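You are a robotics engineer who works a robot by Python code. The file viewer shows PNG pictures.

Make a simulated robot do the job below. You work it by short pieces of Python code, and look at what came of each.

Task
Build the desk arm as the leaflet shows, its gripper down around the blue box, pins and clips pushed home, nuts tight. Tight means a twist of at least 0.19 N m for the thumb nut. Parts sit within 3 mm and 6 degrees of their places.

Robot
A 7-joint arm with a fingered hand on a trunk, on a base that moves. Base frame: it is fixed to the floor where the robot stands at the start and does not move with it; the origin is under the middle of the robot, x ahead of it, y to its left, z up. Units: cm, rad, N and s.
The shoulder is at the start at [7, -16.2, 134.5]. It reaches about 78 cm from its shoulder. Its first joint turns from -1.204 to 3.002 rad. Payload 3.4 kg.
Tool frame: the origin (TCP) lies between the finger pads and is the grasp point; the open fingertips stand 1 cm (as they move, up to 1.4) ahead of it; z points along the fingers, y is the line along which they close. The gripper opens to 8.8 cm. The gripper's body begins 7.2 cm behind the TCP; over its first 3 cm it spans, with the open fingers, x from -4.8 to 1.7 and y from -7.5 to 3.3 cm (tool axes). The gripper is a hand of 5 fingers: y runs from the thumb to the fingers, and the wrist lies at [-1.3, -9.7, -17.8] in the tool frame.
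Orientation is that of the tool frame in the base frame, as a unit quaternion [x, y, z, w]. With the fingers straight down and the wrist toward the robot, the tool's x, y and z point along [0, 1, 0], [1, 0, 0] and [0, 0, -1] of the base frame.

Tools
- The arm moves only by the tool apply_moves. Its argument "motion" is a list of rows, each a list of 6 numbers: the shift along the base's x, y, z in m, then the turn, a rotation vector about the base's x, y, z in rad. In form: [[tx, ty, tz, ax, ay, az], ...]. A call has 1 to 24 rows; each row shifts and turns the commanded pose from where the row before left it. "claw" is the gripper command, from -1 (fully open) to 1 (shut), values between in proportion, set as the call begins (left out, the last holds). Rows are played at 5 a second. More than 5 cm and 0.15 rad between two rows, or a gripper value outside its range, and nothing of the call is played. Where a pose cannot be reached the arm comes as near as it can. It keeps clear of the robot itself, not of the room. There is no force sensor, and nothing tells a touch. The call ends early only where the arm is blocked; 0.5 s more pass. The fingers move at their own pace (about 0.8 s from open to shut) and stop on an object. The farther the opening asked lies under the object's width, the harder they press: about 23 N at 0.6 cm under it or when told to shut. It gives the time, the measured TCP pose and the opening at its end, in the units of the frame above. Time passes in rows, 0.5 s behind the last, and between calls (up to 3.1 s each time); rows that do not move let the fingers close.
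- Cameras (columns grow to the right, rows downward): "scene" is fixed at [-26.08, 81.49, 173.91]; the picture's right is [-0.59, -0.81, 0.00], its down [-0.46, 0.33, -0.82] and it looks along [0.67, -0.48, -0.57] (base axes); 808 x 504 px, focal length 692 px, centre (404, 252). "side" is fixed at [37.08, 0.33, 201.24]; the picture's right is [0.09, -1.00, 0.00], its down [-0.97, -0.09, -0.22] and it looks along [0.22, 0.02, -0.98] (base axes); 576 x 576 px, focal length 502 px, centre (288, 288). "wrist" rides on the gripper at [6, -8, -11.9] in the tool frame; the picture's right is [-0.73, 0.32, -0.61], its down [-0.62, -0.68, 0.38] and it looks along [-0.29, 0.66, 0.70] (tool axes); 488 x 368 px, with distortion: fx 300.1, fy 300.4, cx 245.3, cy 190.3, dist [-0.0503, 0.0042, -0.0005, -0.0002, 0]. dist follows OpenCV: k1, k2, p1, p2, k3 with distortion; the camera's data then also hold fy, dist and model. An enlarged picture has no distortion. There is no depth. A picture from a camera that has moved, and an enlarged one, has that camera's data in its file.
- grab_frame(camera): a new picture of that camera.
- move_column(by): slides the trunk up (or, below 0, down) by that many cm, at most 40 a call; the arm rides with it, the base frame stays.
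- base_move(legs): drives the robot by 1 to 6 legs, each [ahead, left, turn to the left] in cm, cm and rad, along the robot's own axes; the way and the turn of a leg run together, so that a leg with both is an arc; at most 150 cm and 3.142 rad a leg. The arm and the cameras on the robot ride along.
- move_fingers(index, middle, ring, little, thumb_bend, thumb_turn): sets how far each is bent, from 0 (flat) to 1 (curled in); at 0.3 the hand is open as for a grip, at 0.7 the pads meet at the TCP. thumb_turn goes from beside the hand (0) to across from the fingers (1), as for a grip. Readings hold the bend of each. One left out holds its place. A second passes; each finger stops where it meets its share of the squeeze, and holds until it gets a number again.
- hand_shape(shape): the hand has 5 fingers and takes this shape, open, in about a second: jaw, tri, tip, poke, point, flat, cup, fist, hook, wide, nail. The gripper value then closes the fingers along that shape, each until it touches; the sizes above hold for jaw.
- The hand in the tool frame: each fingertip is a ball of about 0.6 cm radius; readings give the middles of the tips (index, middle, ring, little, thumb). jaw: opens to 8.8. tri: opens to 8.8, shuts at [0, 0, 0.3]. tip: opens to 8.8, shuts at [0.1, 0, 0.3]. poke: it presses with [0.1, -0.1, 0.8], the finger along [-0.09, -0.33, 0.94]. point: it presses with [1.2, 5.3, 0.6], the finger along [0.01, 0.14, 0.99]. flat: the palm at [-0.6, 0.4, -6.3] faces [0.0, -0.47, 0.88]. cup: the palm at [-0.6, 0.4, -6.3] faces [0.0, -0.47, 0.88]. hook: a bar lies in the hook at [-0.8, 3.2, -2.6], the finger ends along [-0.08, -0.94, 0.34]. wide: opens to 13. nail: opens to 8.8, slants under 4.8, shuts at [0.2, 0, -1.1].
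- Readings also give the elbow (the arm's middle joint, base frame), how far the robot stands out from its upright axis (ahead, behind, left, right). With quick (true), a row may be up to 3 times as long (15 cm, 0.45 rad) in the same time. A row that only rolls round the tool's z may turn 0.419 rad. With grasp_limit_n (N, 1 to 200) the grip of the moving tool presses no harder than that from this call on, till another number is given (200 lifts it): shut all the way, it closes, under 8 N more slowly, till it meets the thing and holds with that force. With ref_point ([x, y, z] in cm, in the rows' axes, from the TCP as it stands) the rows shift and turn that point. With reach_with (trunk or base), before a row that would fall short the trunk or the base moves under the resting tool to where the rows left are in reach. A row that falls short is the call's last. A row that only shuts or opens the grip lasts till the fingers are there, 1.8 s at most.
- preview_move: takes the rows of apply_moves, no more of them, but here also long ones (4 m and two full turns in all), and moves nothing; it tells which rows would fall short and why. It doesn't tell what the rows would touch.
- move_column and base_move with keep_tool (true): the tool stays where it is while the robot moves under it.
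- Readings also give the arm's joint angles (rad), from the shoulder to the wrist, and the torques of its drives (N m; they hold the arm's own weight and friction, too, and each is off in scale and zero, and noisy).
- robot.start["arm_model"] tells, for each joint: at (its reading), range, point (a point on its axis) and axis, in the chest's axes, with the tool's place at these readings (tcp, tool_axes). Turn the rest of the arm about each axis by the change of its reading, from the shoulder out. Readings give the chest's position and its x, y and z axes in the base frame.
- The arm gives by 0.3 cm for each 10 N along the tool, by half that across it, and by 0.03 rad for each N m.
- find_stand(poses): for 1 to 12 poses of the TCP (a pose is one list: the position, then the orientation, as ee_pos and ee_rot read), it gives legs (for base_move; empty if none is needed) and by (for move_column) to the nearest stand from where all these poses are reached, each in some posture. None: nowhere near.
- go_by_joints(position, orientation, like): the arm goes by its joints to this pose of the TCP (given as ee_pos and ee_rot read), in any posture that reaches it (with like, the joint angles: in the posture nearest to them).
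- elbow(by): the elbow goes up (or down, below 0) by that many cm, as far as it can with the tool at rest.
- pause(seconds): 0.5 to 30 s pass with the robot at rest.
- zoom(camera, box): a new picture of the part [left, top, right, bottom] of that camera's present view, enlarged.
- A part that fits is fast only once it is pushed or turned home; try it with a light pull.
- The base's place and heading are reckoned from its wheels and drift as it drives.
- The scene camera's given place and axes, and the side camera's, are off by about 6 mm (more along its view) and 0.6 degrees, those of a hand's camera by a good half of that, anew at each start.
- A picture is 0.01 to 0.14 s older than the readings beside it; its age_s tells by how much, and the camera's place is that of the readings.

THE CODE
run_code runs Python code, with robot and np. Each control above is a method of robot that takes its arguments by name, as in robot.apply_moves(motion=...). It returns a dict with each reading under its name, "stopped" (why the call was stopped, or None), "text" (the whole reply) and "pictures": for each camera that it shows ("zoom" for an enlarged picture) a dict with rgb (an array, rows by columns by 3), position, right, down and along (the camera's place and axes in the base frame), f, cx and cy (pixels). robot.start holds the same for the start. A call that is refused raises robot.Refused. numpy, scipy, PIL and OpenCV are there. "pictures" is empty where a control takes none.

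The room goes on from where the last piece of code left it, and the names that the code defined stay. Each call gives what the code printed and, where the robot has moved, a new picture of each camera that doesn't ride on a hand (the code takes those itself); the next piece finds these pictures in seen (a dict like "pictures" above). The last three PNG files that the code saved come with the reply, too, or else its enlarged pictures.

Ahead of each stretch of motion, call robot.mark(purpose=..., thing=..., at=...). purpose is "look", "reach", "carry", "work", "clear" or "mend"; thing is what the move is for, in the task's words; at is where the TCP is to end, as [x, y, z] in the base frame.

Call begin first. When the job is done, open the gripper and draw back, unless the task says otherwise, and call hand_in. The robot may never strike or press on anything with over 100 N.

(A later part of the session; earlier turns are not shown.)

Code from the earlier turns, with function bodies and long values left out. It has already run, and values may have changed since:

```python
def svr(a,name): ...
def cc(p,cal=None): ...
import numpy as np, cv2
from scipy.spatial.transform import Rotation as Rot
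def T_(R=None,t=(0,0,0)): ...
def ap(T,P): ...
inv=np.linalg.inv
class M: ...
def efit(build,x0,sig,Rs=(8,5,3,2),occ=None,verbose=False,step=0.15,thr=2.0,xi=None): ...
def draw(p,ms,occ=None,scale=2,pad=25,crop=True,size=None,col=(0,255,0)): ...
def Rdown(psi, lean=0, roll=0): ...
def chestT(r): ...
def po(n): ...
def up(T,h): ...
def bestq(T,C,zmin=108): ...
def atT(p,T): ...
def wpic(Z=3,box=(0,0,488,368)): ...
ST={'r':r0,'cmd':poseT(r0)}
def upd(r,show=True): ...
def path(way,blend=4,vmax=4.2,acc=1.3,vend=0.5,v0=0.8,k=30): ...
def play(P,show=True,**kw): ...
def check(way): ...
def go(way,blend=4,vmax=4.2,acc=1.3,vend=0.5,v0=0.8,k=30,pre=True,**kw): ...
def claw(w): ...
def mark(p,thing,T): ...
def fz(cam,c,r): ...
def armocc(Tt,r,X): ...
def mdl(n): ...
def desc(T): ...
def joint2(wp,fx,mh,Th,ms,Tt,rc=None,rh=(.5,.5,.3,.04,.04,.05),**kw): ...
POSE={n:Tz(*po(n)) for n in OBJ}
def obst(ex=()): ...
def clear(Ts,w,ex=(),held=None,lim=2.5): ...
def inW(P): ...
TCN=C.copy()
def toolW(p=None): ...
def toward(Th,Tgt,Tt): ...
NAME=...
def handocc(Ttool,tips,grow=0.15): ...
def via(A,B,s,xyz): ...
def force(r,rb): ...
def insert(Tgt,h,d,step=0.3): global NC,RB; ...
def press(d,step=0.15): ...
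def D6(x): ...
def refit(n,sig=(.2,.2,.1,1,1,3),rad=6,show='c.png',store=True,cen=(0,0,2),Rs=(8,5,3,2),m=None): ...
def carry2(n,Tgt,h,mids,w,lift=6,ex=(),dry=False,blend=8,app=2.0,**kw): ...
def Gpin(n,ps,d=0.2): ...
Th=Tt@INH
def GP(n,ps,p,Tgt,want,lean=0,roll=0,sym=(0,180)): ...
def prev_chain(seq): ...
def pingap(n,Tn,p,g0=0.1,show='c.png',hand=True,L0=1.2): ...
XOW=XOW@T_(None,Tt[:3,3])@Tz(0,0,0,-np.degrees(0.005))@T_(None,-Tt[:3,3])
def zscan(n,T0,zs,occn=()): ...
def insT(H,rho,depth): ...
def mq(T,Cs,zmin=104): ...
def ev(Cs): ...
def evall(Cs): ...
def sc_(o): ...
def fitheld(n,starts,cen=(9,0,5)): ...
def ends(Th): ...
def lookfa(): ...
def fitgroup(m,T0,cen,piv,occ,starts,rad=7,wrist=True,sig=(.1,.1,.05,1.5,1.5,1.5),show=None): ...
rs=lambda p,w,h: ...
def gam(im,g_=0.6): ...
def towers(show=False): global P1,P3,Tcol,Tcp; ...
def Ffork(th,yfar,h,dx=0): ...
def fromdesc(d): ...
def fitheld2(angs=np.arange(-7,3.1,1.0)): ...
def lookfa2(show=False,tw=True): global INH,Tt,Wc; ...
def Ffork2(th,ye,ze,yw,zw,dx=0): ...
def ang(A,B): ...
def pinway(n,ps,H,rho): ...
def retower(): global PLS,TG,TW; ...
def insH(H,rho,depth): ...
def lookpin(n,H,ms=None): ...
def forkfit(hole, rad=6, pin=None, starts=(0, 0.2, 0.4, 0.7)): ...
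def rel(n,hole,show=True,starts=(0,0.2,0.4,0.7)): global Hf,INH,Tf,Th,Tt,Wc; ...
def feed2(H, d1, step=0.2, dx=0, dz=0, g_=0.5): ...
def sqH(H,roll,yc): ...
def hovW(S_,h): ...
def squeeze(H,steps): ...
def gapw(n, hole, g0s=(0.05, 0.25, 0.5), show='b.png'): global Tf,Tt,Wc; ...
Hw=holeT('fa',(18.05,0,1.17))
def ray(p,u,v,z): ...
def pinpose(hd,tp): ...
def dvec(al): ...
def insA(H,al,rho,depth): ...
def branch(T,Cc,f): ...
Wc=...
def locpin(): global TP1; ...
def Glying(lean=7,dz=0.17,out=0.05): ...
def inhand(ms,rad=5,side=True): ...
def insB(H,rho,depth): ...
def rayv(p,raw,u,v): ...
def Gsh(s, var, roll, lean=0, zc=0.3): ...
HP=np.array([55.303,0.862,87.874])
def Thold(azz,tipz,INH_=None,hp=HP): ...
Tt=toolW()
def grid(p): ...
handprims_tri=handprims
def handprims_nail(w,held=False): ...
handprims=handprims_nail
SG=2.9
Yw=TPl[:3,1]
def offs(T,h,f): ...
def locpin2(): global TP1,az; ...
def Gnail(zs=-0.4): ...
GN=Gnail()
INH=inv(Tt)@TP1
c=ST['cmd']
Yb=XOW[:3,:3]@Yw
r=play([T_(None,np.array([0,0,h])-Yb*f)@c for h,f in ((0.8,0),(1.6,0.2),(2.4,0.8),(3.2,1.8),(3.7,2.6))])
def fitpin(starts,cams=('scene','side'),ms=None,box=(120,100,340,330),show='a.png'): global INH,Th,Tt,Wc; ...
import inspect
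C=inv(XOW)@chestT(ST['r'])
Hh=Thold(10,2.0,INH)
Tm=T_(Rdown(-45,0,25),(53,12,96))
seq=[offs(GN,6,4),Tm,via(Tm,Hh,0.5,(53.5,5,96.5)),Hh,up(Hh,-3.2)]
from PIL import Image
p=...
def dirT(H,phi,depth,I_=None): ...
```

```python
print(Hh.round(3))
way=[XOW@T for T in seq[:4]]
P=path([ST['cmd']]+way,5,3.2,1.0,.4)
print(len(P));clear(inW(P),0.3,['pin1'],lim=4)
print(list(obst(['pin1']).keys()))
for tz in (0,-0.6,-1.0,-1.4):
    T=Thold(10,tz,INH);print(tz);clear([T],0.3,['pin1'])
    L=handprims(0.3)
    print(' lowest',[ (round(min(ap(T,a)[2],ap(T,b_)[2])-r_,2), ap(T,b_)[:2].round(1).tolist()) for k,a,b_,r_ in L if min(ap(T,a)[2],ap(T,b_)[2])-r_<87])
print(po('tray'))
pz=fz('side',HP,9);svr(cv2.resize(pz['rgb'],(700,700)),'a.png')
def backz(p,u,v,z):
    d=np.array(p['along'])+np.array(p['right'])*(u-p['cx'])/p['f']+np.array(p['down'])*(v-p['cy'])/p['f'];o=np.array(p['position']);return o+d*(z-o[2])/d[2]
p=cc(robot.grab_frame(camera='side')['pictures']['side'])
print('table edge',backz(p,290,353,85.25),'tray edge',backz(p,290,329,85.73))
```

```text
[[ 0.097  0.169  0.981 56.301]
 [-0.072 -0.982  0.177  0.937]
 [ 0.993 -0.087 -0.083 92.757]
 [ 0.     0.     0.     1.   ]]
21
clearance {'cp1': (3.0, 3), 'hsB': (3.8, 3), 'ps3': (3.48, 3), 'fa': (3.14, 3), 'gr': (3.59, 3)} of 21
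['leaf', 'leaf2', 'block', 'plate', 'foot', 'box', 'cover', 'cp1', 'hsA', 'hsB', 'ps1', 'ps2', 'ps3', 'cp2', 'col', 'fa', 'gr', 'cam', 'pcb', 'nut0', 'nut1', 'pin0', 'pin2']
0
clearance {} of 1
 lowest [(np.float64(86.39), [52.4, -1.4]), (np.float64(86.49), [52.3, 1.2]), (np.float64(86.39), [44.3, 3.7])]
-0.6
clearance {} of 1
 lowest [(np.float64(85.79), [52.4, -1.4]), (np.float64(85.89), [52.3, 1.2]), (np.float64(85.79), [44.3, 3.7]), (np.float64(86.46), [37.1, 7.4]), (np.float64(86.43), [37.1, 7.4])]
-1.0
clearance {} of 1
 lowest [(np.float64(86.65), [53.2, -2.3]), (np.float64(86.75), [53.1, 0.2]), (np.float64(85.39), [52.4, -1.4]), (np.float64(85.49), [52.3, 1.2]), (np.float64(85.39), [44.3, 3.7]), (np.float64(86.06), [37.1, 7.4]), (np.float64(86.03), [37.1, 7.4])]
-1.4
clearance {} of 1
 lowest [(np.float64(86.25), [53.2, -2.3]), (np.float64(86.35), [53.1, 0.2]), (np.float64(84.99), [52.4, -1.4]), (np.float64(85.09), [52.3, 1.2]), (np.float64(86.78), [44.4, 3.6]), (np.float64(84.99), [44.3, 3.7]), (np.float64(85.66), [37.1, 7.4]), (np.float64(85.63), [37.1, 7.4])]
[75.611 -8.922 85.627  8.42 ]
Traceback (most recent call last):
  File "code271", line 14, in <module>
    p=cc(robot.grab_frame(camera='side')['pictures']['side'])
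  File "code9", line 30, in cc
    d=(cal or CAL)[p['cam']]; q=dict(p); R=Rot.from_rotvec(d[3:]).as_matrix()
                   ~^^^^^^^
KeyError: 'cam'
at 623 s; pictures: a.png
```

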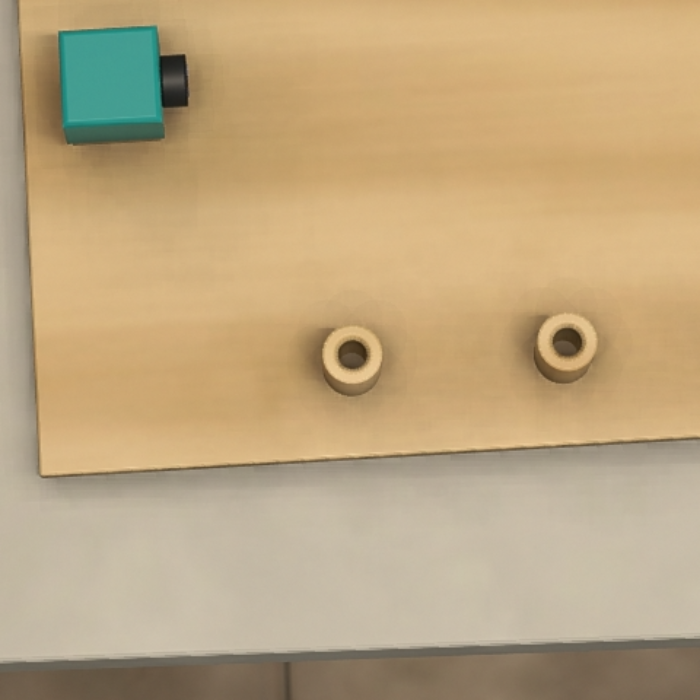

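```python
mark('mend',NAME['pin1'],XOW@Hh)
r=go(way,blend=5,vmax=3.2,acc=1.0,vend=0.4)
print(r['fingertips'],r['joint angles'])
fitpin([(0,0,0,0,0,0),(0,0,0,6,0,0),(0,0,0,-6,0,0),(0,0,0,0,6,0),(0,0,0,0,-6,0)],cams=('side',))
print('head',ap(Th,(0,0,0)).round(2),'tip',ap(Th,(0,0,-6)).round(2),'HP',HP)
p=robot.grab_frame(camera='wrist')['pictures']['wrist'];svr(cv2.resize(p['rgb'],(976,736),interpolation=cv2.INTER_CUBIC),'b.png')
svr(cv2.resize(fz('side',HP+[0,0,4],7)['rgb'],(700,700)),'c.png')
```

```text
preview: every row is in reach
t 627.7 stop None pos [56.58, 0.32, 92.42] w 0.14 q [0.175, 0.009, 1.246, 1.103, -1.117, 0.45, 2.433] elb [21.62, 24.05, 105.97]
  rows 21 meas-cmd [ 0.11   0.118 -0.182] [-0.005 -0.004  0.003]
[[0.29, 0.41, -1.04], [-0.68, -0.21, -4.77], [-2.06, -0.43, -5.41], [-3.1, -0.49, -5.86], [0.22, -0.89, -1.12]] [0.175, 0.009, 1.246, 1.103, -1.117, 0.45, 2.433]
133 [79, 78] 0.85 grip pt [ 0.25 -0.18 -0.97] axis [-0.997  0.068  0.03 ]
127 [66, 76] 0.89 grip pt [ 0.15 -0.17 -0.95] axis [-0.997  0.069  0.032]
head [55.6   1.05 95.78] tip [55.28  1.09 89.78] HP [55.303  0.862 87.874]
at 628 s; pictures: scene, side, a.png, b.png, c.png
```

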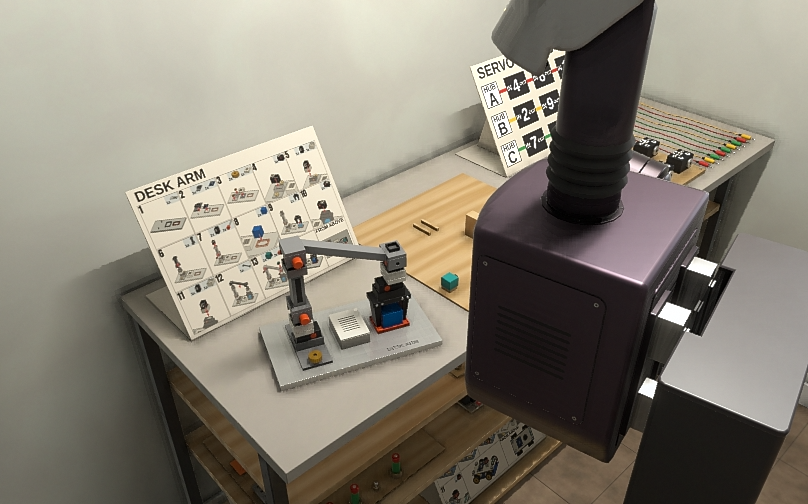

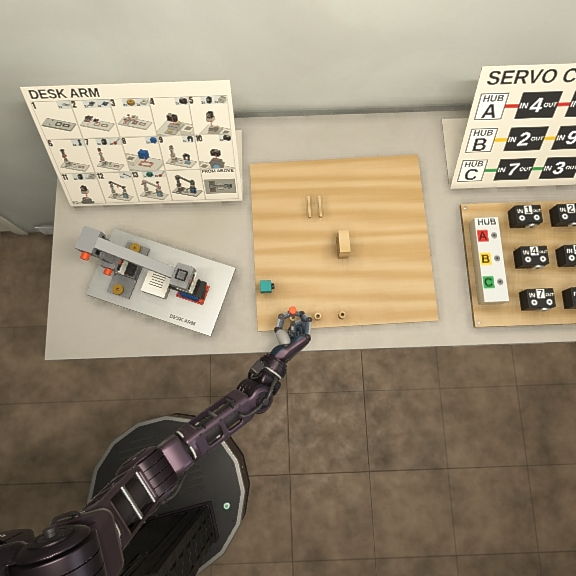

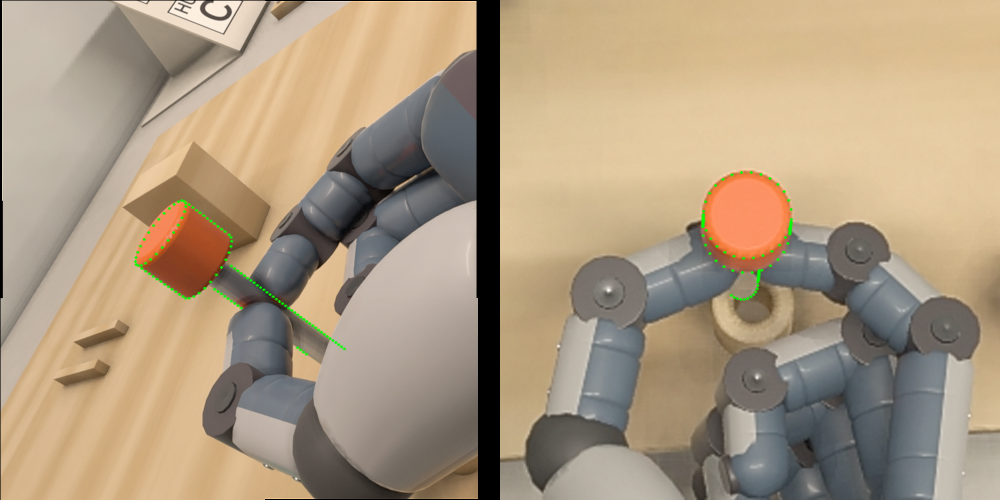

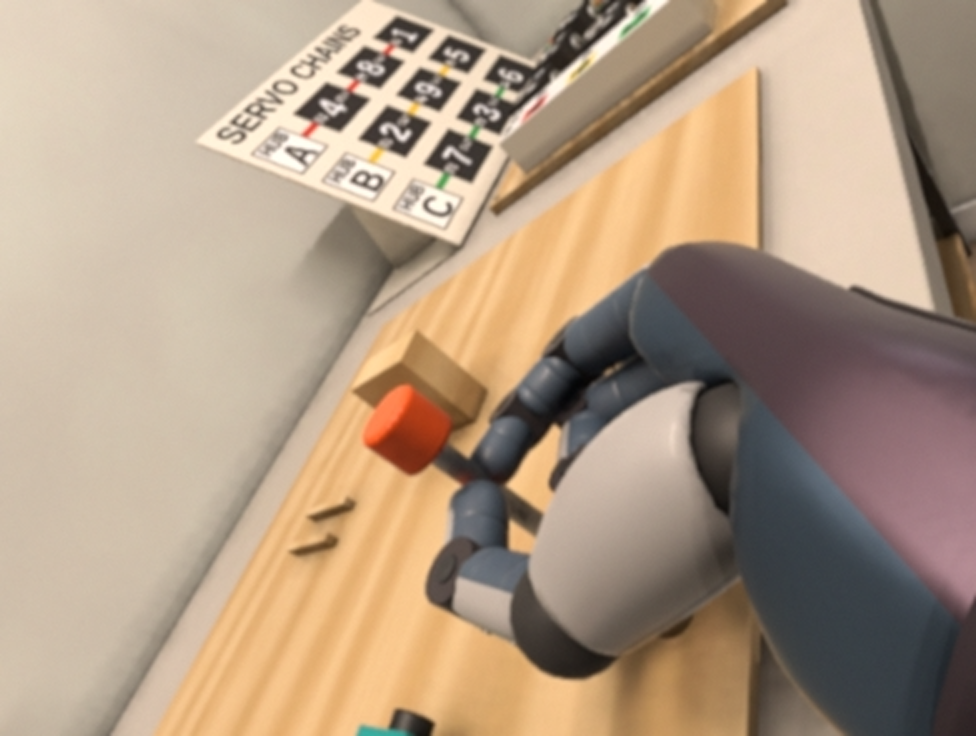

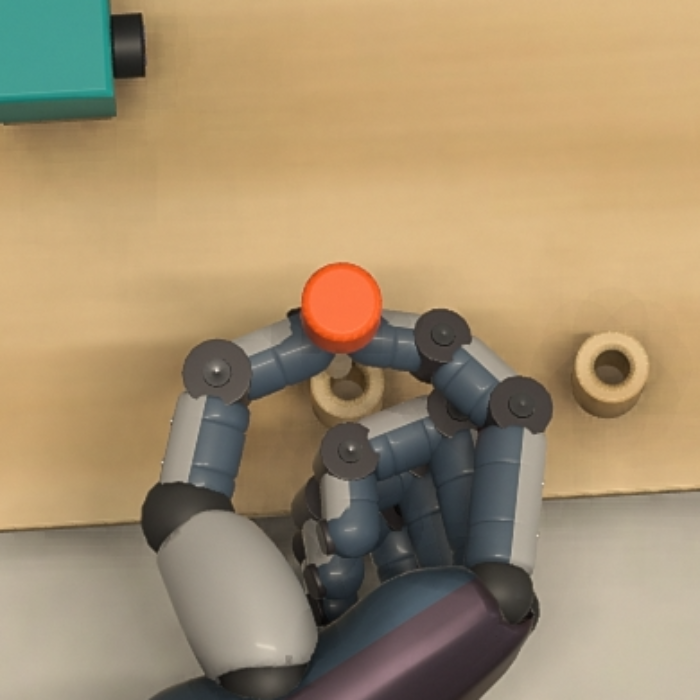

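```python
def pinUp(Th,p,tipz):
    a=np.cross(Th[:3,2],[0,0,1.]);R=Rot.from_rotvec(a/np.linalg.norm(a)*np.arcsin(np.linalg.norm(a))).as_matrix()@Th[:3,:3]
    return T_(R,np.array(p)+[0,0,tipz+6.0])
RB=ST['r']
G1=pinUp(Th,HP,0.35);G1=T_(Th[:3,:3],HP+[0,0,0.35]+Th[:3,2]*6)
N=toward(Th,G1,Tt)
r=go([N],blend=1,vmax=0.8,vend=0.3,v0=0.4)
fitpin([(0,0,0,0,0,0),(0,0,0,3,0,0),(0,0,0,-3,0,0),(0,0,0,0,3,0),(0,0,0,0,-3,0)],cams=('side',))
print('head',ap(Th,(0,0,0)).round(2),'tip',ap(Th,(0,0,-6)).round(2),'HP',HP)
pz=cc(fz('side',HP,2.0));mh_=M();mh_.circle((0,0,0),0.37);mh_.circle((0,0,0),0.75)
svr(np.hstack([cv2.resize(pz['rgb'],(600,600),interpolation=cv2.INTER_CUBIC),cv2.resize(draw(pz,mh_.moved(T_(None,HP)),crop=False,size=600),(600,600))]),'b.png')
```

```text
preview: every row is in reach
t 628.8 stop None pos [56.6, 0.04, 90.82] w 0.14 q [0.208, 0.044, 1.306, 0.986, -1.073, 0.52, 2.33] elb [23.03, 23.17, 106.5]
  rows 3 meas-cmd [ 0.113  0.065 -0.22 ] [-0.008 -0.001  0.006]
139 [77, 77] 0.9 grip pt [ 0.2  -0.11 -0.86] axis [-0.997  0.066  0.025]
137 [77, 76] 0.9 grip pt [ 0.2  -0.11 -0.86] axis [-0.997  0.067  0.026]
head [55.71  0.7  94.16] tip [55.35  0.73 88.17] HP [55.303  0.862 87.874]
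at 629 s; pictures: scene, side, a.png, b.png
```

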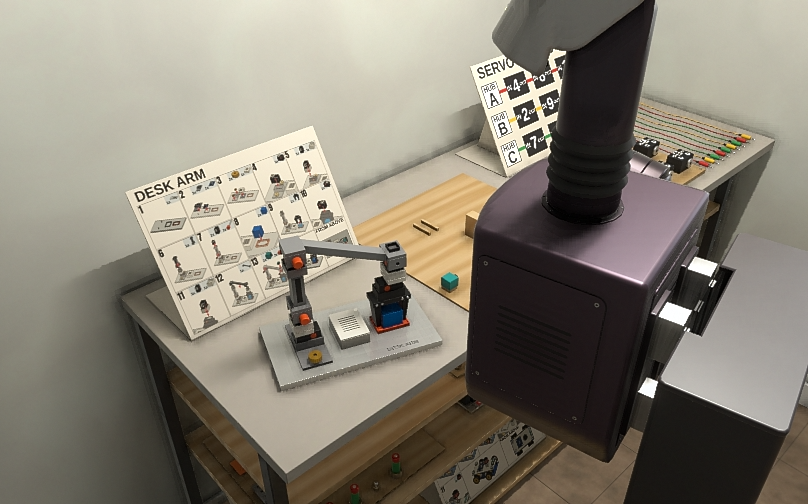

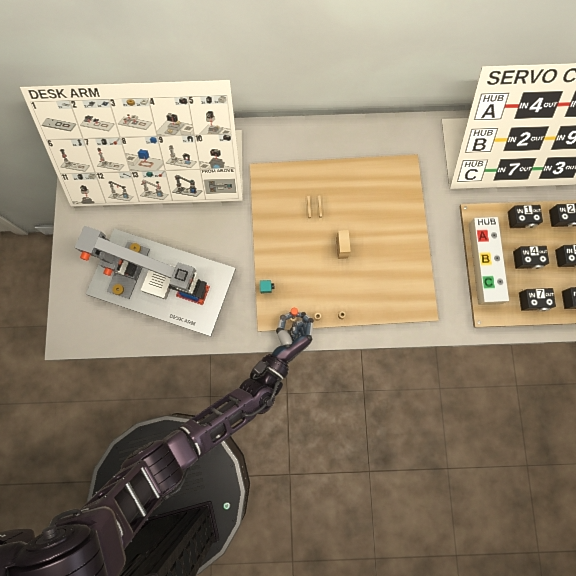

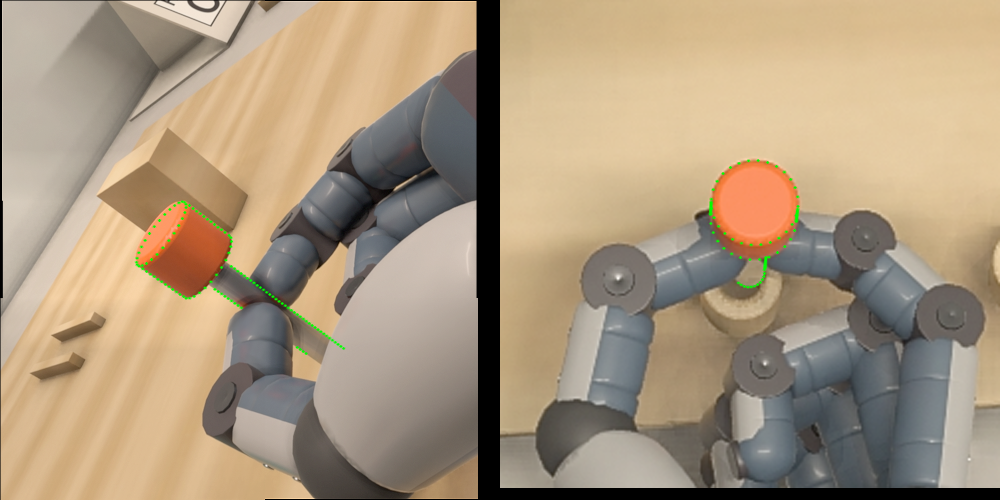

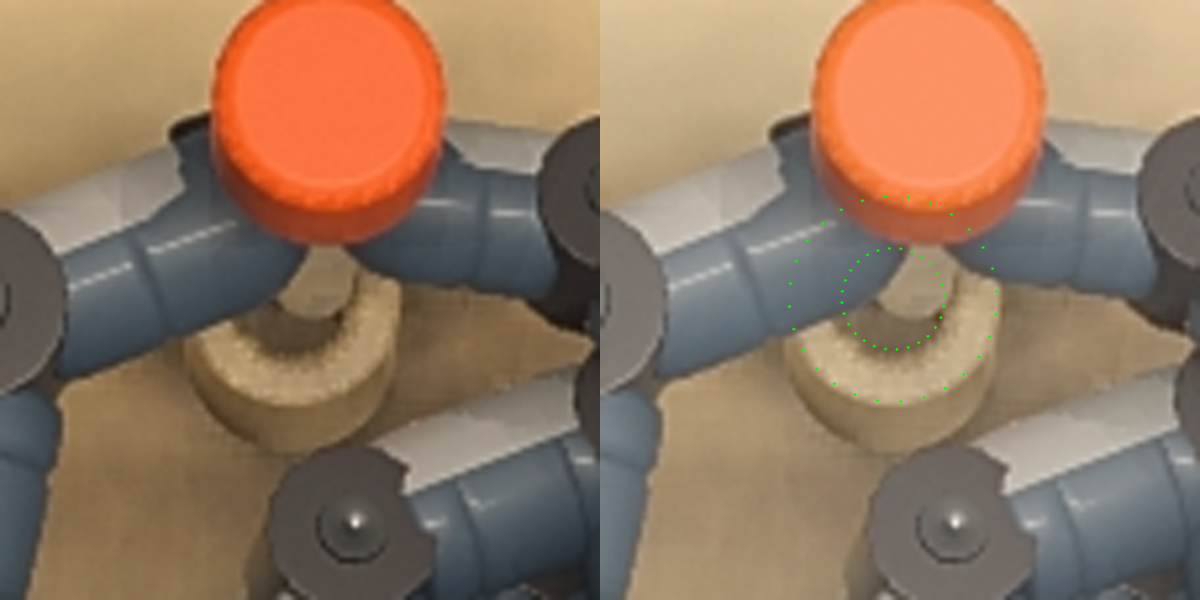

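```python
def tipTo(p): return toward(Th,T_(Th[:3,:3],np.array(p)+Th[:3,2]*6),Tt)
r=play([tipTo(HP+[-0.02,0,0.22]),tipTo(HP+[-0.02,0,0.1]),tipTo(HP+[-0.025,0,-0.1]),tipTo(HP+[-0.035,0,-0.3])])
print(r['fingertips']);force(r,RB)
fitpin([(0,0,0,0,0,0),(0,0,0,3,0,0),(0,0,0,-3,0,0),(0,0,0,0,3,0),(0,0,0,0,-3,0),(0,0,.3,0,0,0)],cams=('side',))
print('head',ap(Th,(0,0,0)).round(2),'tip',ap(Th,(0,0,-6)).round(2),'HP',HP)
pz=cc(fz('side',HP,2.0))
svr(np.hstack([cv2.resize(pz['rgb'],(600,600),interpolation=cv2.INTER_CUBIC),cv2.resize(draw(pz,mh_.moved(T_(None,HP)),crop=False,size=600),(600,600))]),'b.png')
```

```text
t 629.8 stop None pos [56.52, 0.27, 90.28] w 0.14 q [0.218, 0.049, 1.325, 0.948, -1.058, 0.546, 2.288] elb [23.36, 23.21, 106.79]
  rows 4 meas-cmd [ 0.116  0.158 -0.161] [-0.006 -0.005  0.004]
[[0.29, 0.41, -1.04], [-0.68, -0.21, -4.77], [-2.06, -0.43, -5.41], [-3.1, -0.49, -5.86], [0.22, -0.89, -1.12]]
force on things (N) [0.4 0.4 0.2] moment [-0.08 -0.07 -0.03]
86 [77, 72] 0.58 grip pt [ 0.22 -0.14 -0.91] axis [-0.997  0.073  0.033]
86 [79, 75] 0.56 grip pt [ 0.22 -0.14 -0.91] axis [-0.997  0.07   0.029]
head [55.59  1.02 93.67] tip [55.31  1.01 87.68] HP [55.303  0.862 87.874]
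at 630 s; pictures: scene, side, a.png, b.png
```

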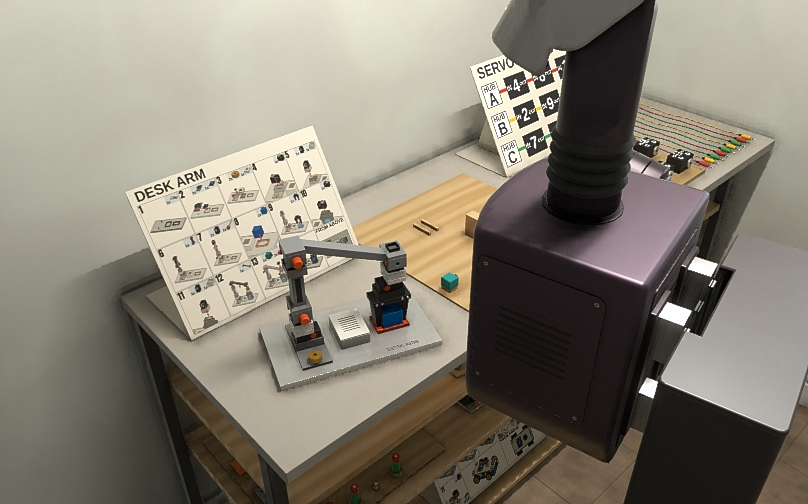

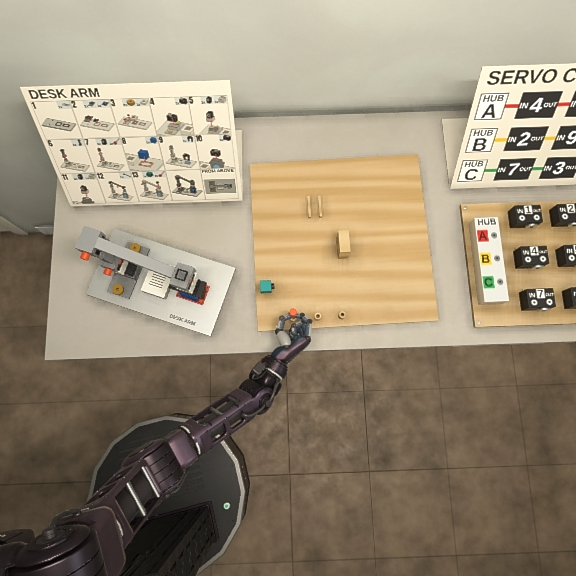

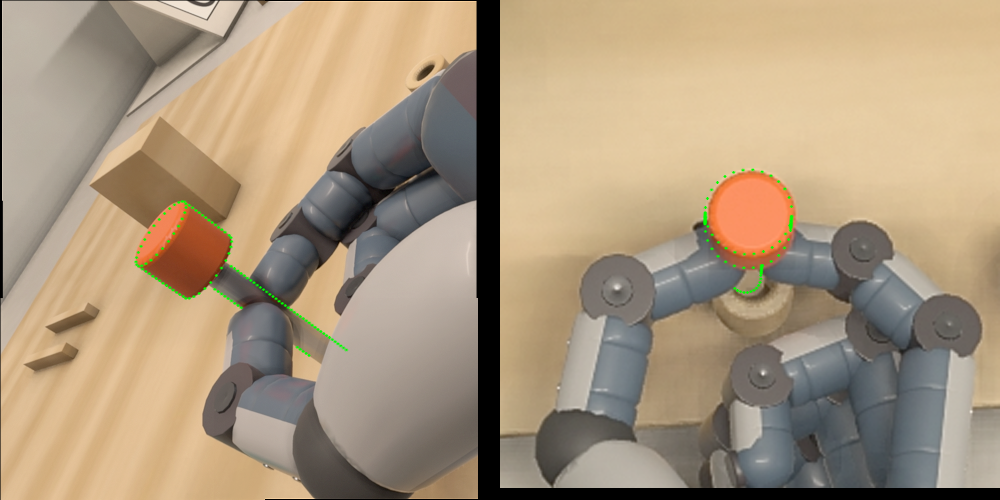

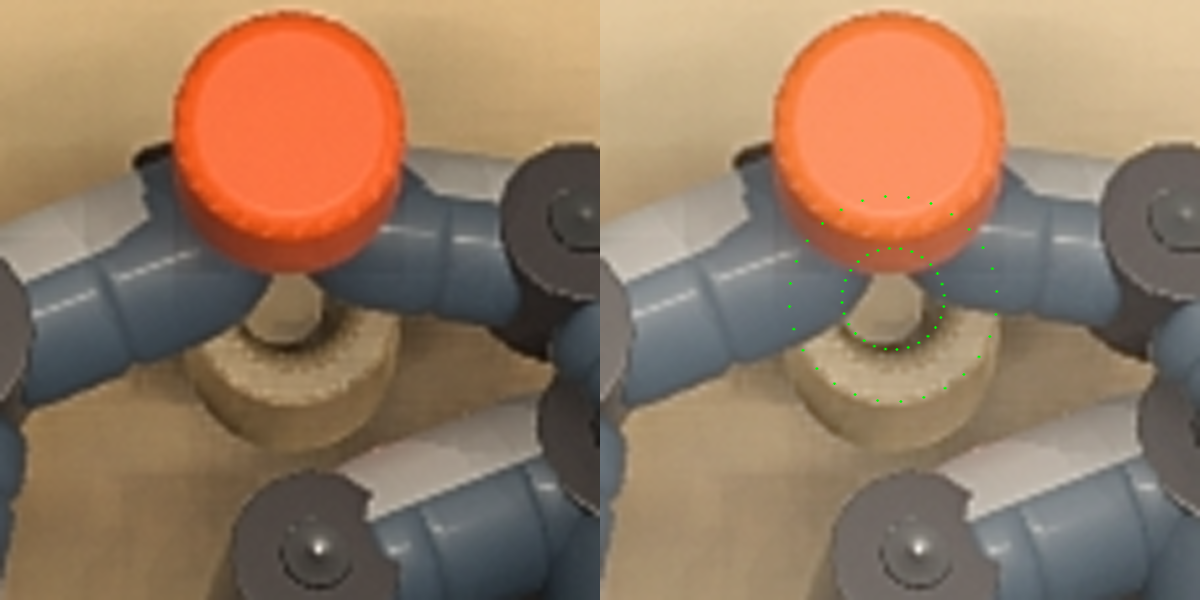

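```python
c=ST['cmd'];v=XOW[:3,:3]@np.array([-0.05,-0.04,-0.75])
w0=wpic(4,(120,100,340,330))['rgb']
r=play([T_(None,v*s)@c for s in (.3,.6,.85,1)])
print(r['fingertips']);force(r,RB)
w1=wpic(4,(120,100,340,330))['rgb']
pz=cc(fz('side',HP,2.0))
svr(np.hstack([cv2.resize(w0,(500,500)),cv2.resize(w1,(500,500)),cv2.resize(draw(pz,mh_.moved(T_(None,HP)),crop=False,size=500),(500,500))]),'b.png')
```

```text
t 631.1 stop None pos [56.44, -0.06, 89.55] w 0.14 q [0.23, 0.075, 1.354, 0.874, -1.035, 0.585, 2.234] elb [23.44, 22.28, 106.78]
  rows 4 meas-cmd [ 0.086 -0.133 -0.141] [-0.005 -0.001  0.003]
[[0.29, 0.41, -1.04], [-0.68, -0.21, -4.77], [-2.06, -0.43, -5.41], [-3.1, -0.49, -5.86], [0.22, -0.89, -1.12]]
force on things (N) [ 0.3  1.3 -0.1] moment [-0.01 -0.05 -0.07]
at 631 s; pictures: scene, side, b.png
```

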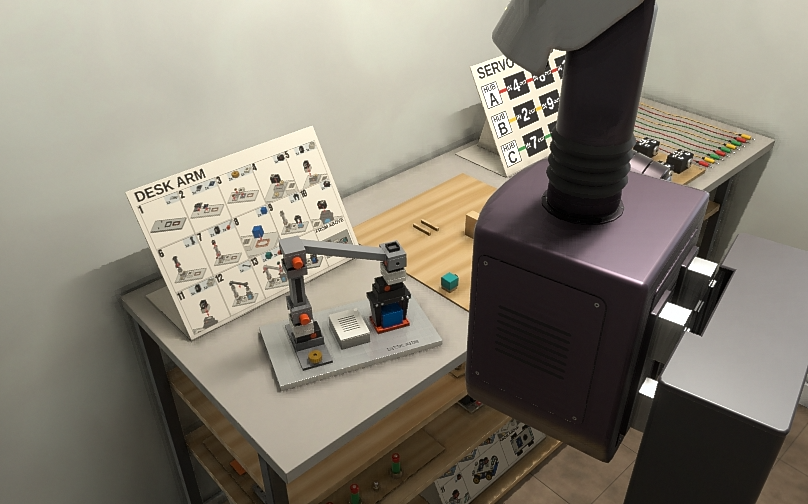

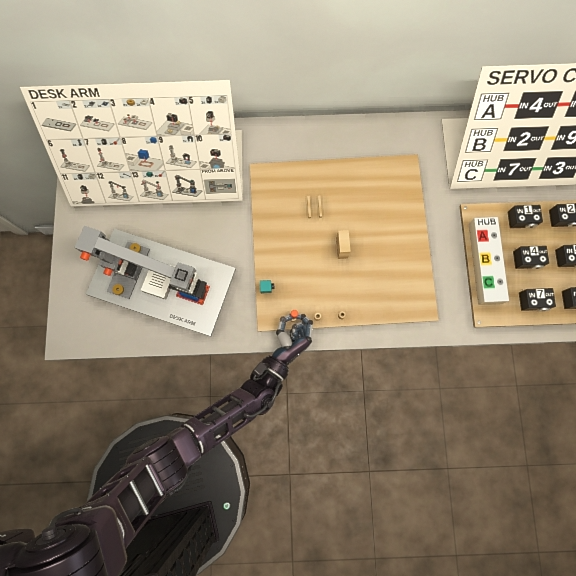

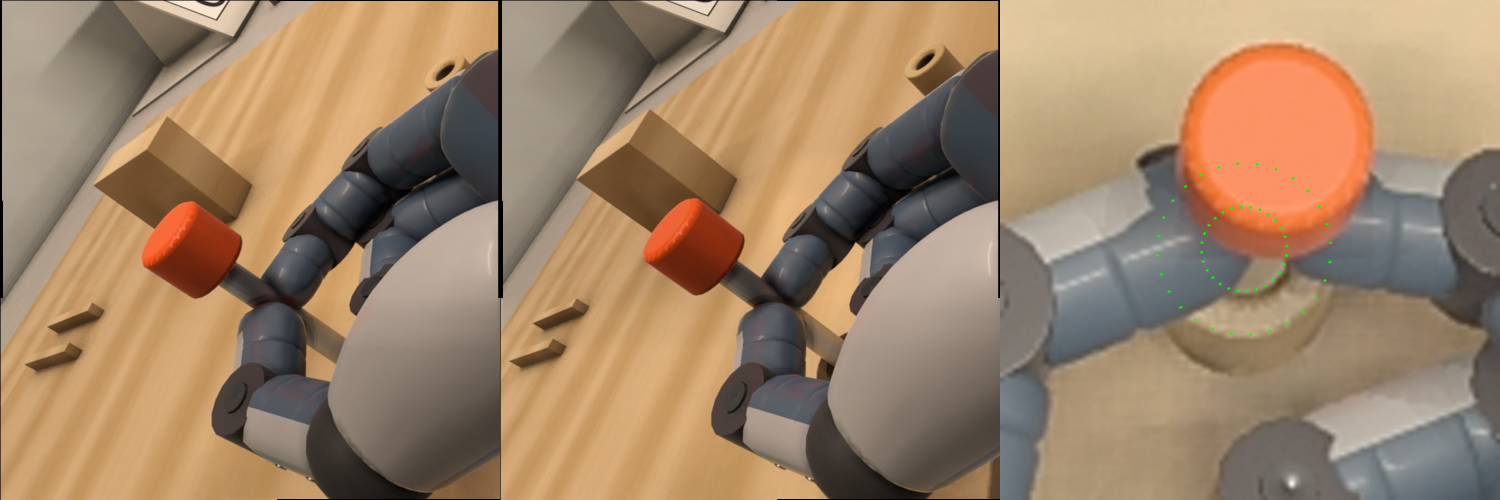

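```python
c=ST['cmd'];Tt=inv(XOW)@c
B1=T_(None,[0,0.15,0.1])@Tt@T_(None,(0,0,-2.0));B2=up(T_(None,[0,0.15,0])@Tt@T_(None,(0,0,-3.4)),3.0)
POSE['pin1']=T_(None,(55.303,0.862,91.761))
print(claw(3.0))
wayb=[XOW@B1,XOW@B2];check(wayb)
Pb=[c,T_(None,[0,.1,0])@c,T_(None,[0,.12,0])@c]+path([T_(None,[0,.12,0])@c]+wayb,2,2.0,0.8,0.5,0.5)
clear(inW(Pb[2:]),3.0,[])
mark('clear',NAME['pin1'],wayb[-1])
r=play(Pb,claw=claw(3.0));print(r['fingertips'])
svr(np.hstack([cv2.resize(wpic(2,(0,0,368,368))['rgb'],(600,600)),cv2.resize(fz('side',HP+[0,0,2],5)['rgb'],(600,600))]),'b.png')
```

```text
0.31818181818181823
preview: every row is in reach
clearance {'pin1': (0.6, 0)} of 6
t 634.6 stop None pos [53.04, -0.27, 92.63] w 2.99 q [0.077, -0.031, 1.23, 1.216, -1.138, 0.447, 2.543] elb [18.51, 24.37, 105.67]
  rows 8 meas-cmd [ 0.029  0.058 -0.342] [-0.008 -0.003  0.003]
[[0.08, 2.13, -1.09], [-0.66, -0.27, -4.02], [-2.11, -0.65, -4.62], [-2.91, -0.75, -5.21], [0.14, -2.25, -1.09]]
at 635 s; pictures: scene, side, b.png
```

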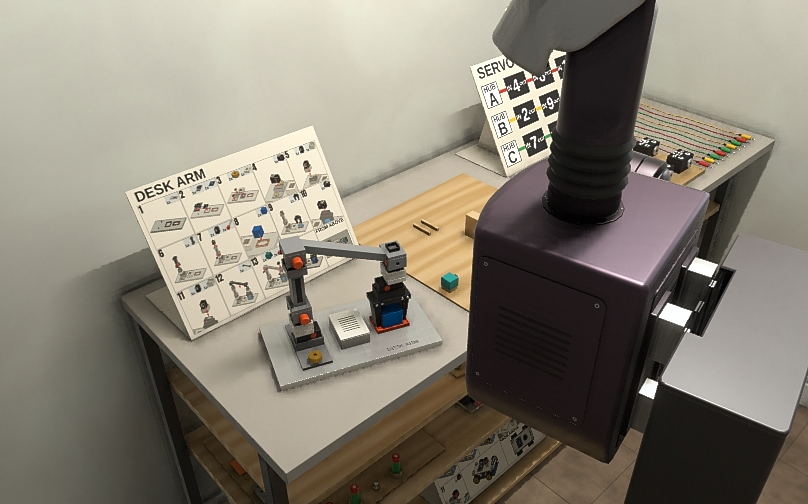

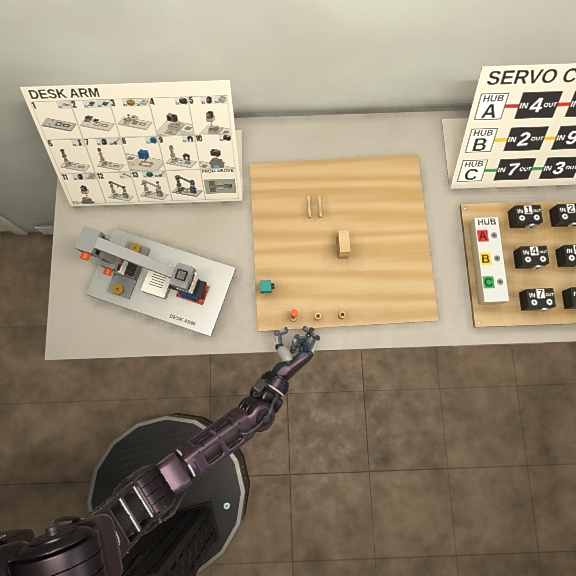

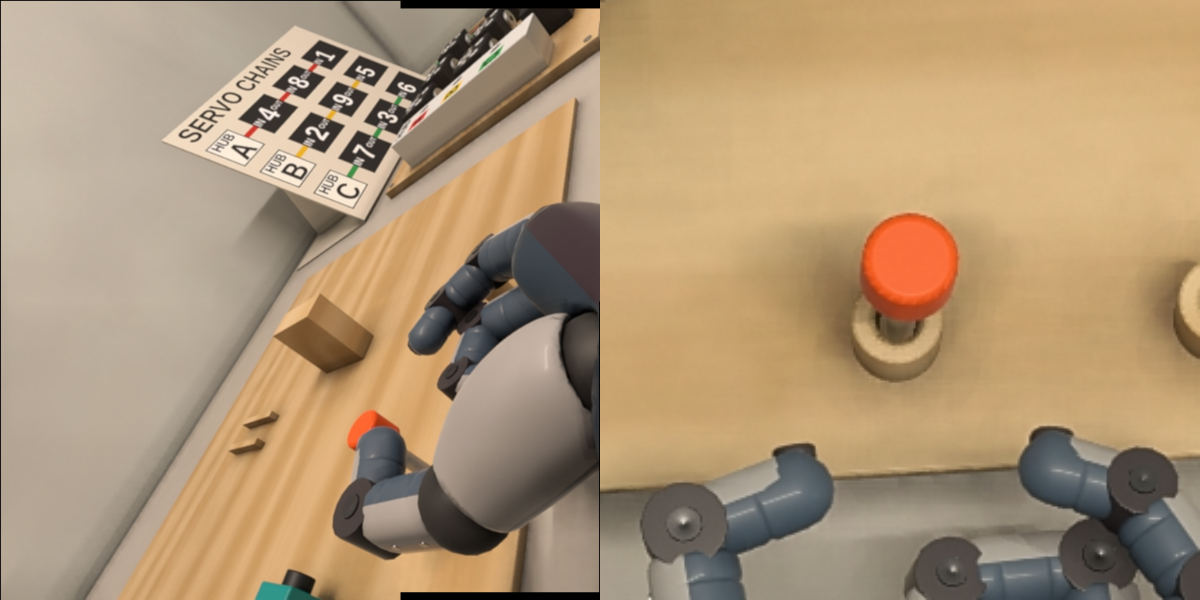

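```python
handprims=handprims_tri
Gw=Gpin('pin1',15);Hv=up(Gw,3.5);cW=inv(XOW)@ST['cmd']
print(desc(Gw).round(2),bestq(Gw,C))
for wayW in ([via(cW,Hv,0.5,(53.2,0.8,96.2)),Hv],):
    print(prev_chain([(C,T) for T in wayW+[Gw]]))
    RHO=-70
    nxt=[up(Gw,7)]
    Hi9=insH(Hw,RHO,9.0)
P=path([ST['cmd']]+[XOW@T for T in wayW],4,4.2,1.3,.5);clear(inW(P),3.0,[],lim=4)
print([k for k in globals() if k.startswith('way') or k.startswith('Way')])
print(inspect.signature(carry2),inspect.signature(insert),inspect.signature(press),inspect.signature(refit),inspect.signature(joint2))
```

```text
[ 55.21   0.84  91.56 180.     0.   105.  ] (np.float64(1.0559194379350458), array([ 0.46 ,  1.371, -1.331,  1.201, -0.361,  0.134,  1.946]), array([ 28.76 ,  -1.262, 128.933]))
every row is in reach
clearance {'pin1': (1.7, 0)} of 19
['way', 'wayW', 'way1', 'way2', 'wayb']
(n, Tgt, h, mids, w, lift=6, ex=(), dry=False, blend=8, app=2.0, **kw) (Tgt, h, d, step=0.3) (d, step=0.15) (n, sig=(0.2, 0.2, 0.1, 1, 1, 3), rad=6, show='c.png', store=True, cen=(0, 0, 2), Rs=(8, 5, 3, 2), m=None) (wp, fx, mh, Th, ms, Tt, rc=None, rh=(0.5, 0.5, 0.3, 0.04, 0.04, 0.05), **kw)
at 635 s; pictures: scene, side
```

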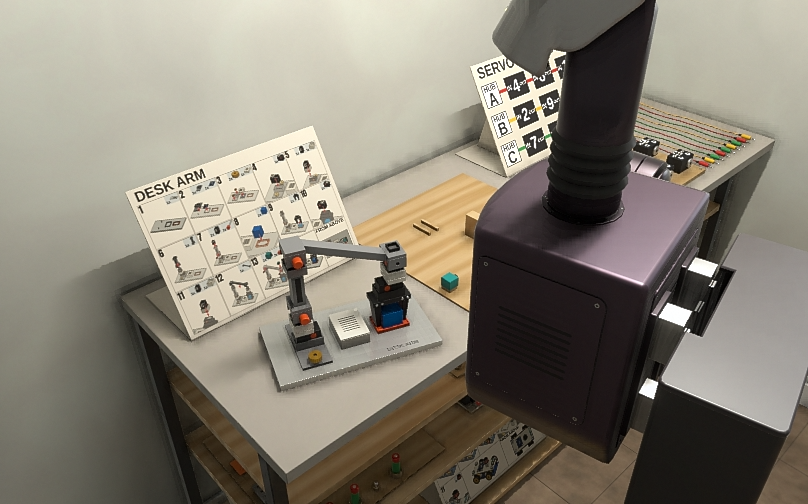

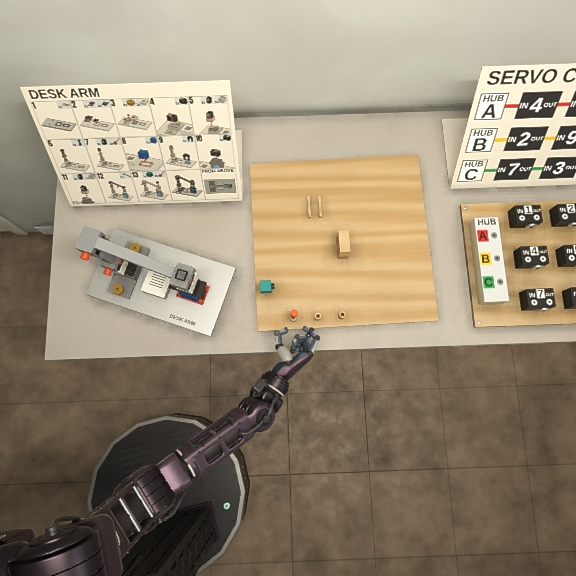

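```python
ps_=cc(fz('side',HP+[0,0,2],3));mp=mdl('pin1');T0p=T_(None,(55.303,0.862,91.761))
Xp=lambda x:T_(None,(55.303+x[0],0.862+x[1],91.761+x[2]-4.8))@D6(np.array([0,0,0,x[3],x[4],0.]))@T_(None,(0,0,4.8))
x,i=efit(lambda x:[(ps_,mp.moved(Xp(x)),M().cylinder(HP-[0,0,2.15],HP,0.75))],np.zeros(5),(.03,.03,.02,3,3),Rs=(12,8,5,3,2));print(x.round(3),i['n'],i['inl'])
POSE['pin1']=Xp(x);print(desc(POSE['pin1']).round(2))
svr(draw(ps_,mp.moved(Xp(x)),crop=False,size=600),'a.png')
Gw=Gpin('pin1',15);Hv=up(Gw,3.5);INH=inv(Gw)@POSE['pin1'];print(desc(INH).round(2))
def carryway():
    L7=up(Gw,7);I9=insH(Hw,RHO,9.0)
    return [L7,via(L7,I9,0.3,(52,4,103)),via(L7,I9,0.8,(46,20,102.5)),I9,insH(Hw,RHO,6.0)]
wayW=[via(cW,Hv,0.5,(53.2,0.8,96.2)),Hv]
print(prev_chain([(C,T) for T in wayW+[Gw]+carryway()+[insH(Hw,RHO,0.8)]]))
for T in carryway(): print(desc(T).round(1))
```

```text
[ 0.003 -0.002  0.     1.508  1.673] [49] 0.7959183673469388
[55.45  0.73 91.76  1.51  1.67  0.  ]
[   0.      0.1    -0.2  -178.49   -1.67  105.  ]
every row is in reach
[ 55.3   0.7  98.6 180.    0.  105. ]
[ 52.    4.  103.  163.1  22.  111.6]
[ 46.   20.  102.5 125.9  59.4 102.7]
[ 47.3  26.5 101.8  89.7  70.1  76.2]
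[ 50.2  25.8 101.8  89.7  70.1  76.2]
at 635 s; pictures: scene, side, a.png
```

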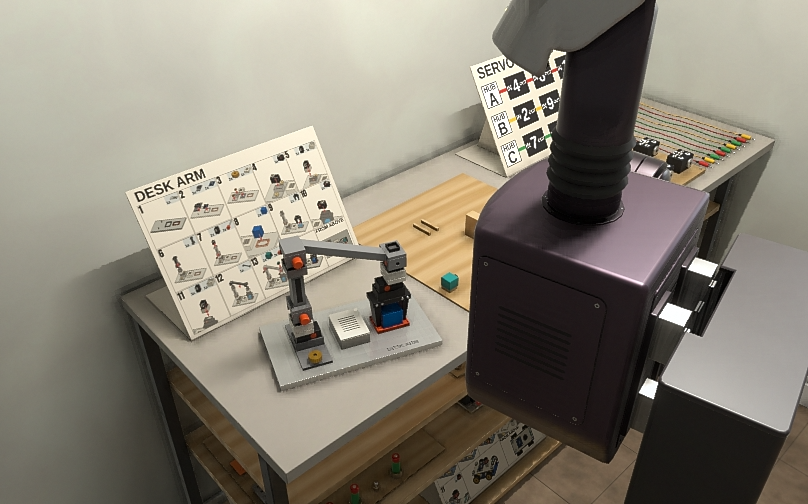

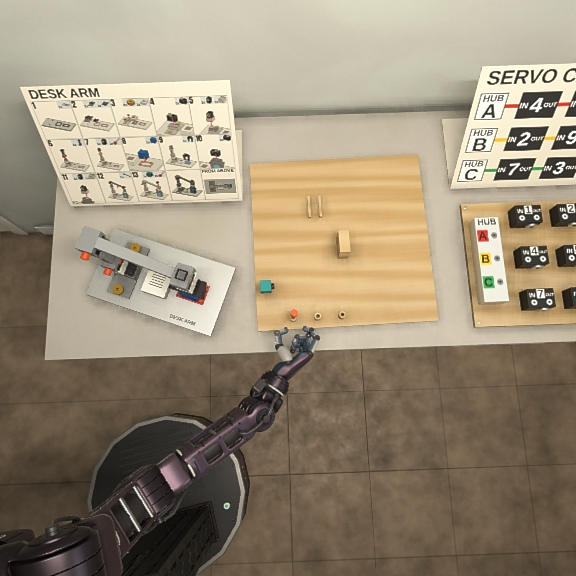

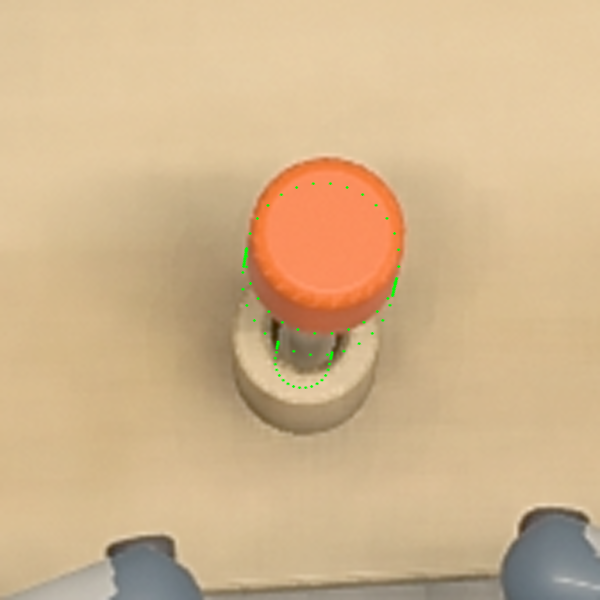

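```python
Wc=wpic(4,(150,190,330,368));Tt=toolW(Wc);pw=atT(Wc,Tt@TCN)
handprims=handprims_nail;ho=handocc(Tt,ST['r']['fingertips'],0.15);handprims=handprims_tri
oh=M().cylinder(HP-[0,0,2.15],HP,0.75)
res=[]
for dz in (0,0.5,1.0,1.3):
  for ly in (0,3):
    Xp=lambda x:T_(None,(55.303+x[0],0.862+x[1],87.0))@D6(np.array([0,0,0,x[3],x[4],0.]))@T_(None,(0,0,4.761+x[2]))
    x,i=efit(lambda x:[(ps_,mp.moved(Xp(x)),oh),(pw,mp.moved(Xp(x)),ho)],np.array([0,0,dz,1.5,ly]),(.04,.04,.5,3,3),Rs=(12,8,5,3,2));res.append((sum(i['n'])*i['inl'],x,Xp(x)));print(x.round(2),i['n'],round(i['inl'],2))
res.sort(key=lambda a:-a[0]);Tb=res[0][2];print(desc(Tb).round(2))
svr(np.hstack([cv2.resize(draw(ps_,mp.moved(Tb),occ=oh,crop=False,size=600),(600,600)),cv2.resize(draw(pw,mp.moved(Tb),occ=ho,crop=False,size=600),(600,600))]),'a.png')
```

```text
[0.01 0.   0.01 1.93 4.9 ] [58, 15] 0.9
[0.01 0.   0.01 1.92 5.  ] [59, 14] 0.93
[ 0.   -0.    0.31  1.5   1.05] [49, 5] 0.8
[-0.    0.    0.7   1.72  3.1 ] [62, 7] 0.94
[ 0.   -0.    0.85  1.49  0.9 ] [54, 6] 0.68
[-0.    0.    0.87  1.68  2.66] [62, 5] 0.96
[-0.    0.    1.38  1.56  1.48] [64, 4] 0.84
[-0.01  0.    1.38  1.57  1.55] [66, 3] 0.88
[55.72  0.7  91.75  1.92  5.    0.  ]
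at 635 s; pictures: a.png
```

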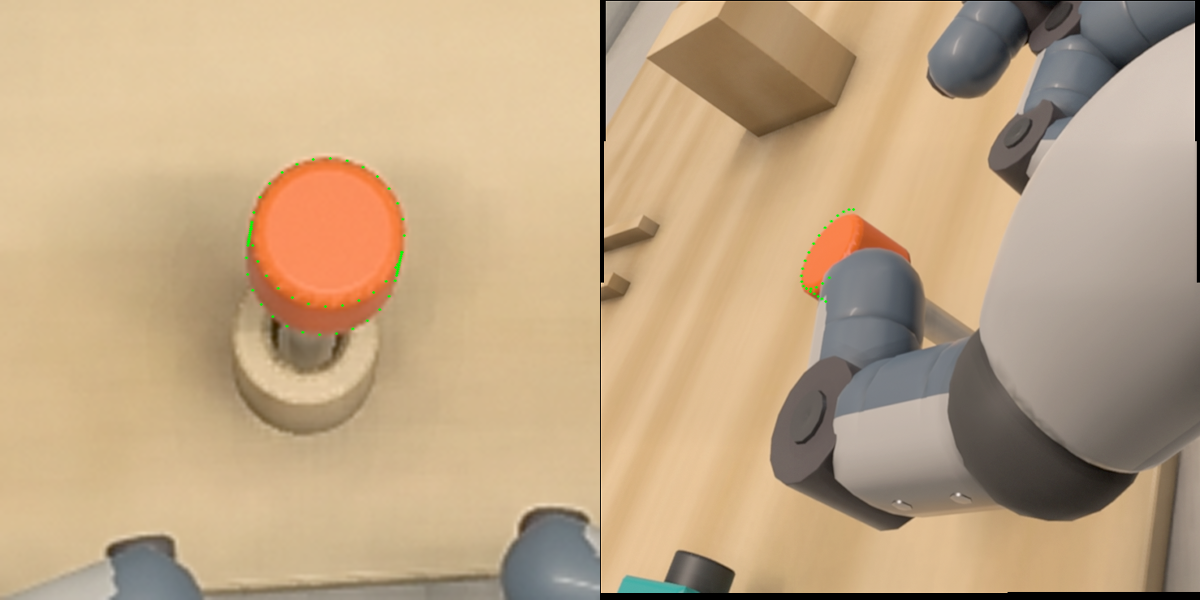

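```python
POSE['pin1']=Tb
def Gpin2(Tp,ps,d=0.2,dy=0.1):
    R=Rdown(ps);a=np.cross(R[:,2],-Tp[:3,2]);R=Rot.from_rotvec(a).as_matrix()@R
    return T_(R,ap(Tp,(0,0,-d)))@T_(None,(0,-dy,0))
Gw=Gpin2(Tb,15);Hv=Gw@T_(None,(0,0,-2.8));INH=inv(Gw)@POSE['pin1']
wayW=[via(cW,Hv,0.5,(53.0,0.8,95.8)),Hv]
print(prev_chain([(C,T) for T in wayW+[Gw,Gw@T_(None,(0,0,-3))]+carryway()+[insH(Hw,RHO,0.8)]]))
P=path([ST['cmd']]+[XOW@T for T in wayW],4,4.2,1.3,.5);clear(inW(P),3.0,[],lim=4)
mark('reach',NAME['pin1'],XOW@Gw)
r=go([XOW@T for T in wayW],blend=4)
r=upd(robot.hand_shape(shape='tri'));print(r['fingertips'])
svr(wpic(2,(0,0,400,368))['rgb'],'a.png')
```

```text
every row is in reach
clearance {'pin1': (1.84, 0)} of 19
preview: every row is in reach
t 638.7 stop None pos [56.19, -0.2, 93.98] w 2.99 q [-0.148, 1.025, 0.103, 1.189, -1.768, 0.806, 2.702] elb [23.7, -0.26, 120.46]
  rows 19 meas-cmd [ 0.173 -0.06  -0.207] [0.    0.002 0.004]
t 639.6 stop None pos [56.19, -0.2, 93.99] w 7.76 q [-0.148, 1.025, 0.105, 1.189, -1.768, 0.806, 2.702] elb [23.7, -0.26, 120.46]
[[0.54, 4.84, 0.29], [-0.84, 4.36, 0.37], [-2.11, -0.65, -4.62], [-2.91, -0.75, -5.21], [0.09, -4.84, 0.28]]
at 640 s; pictures: scene, side, a.png
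```

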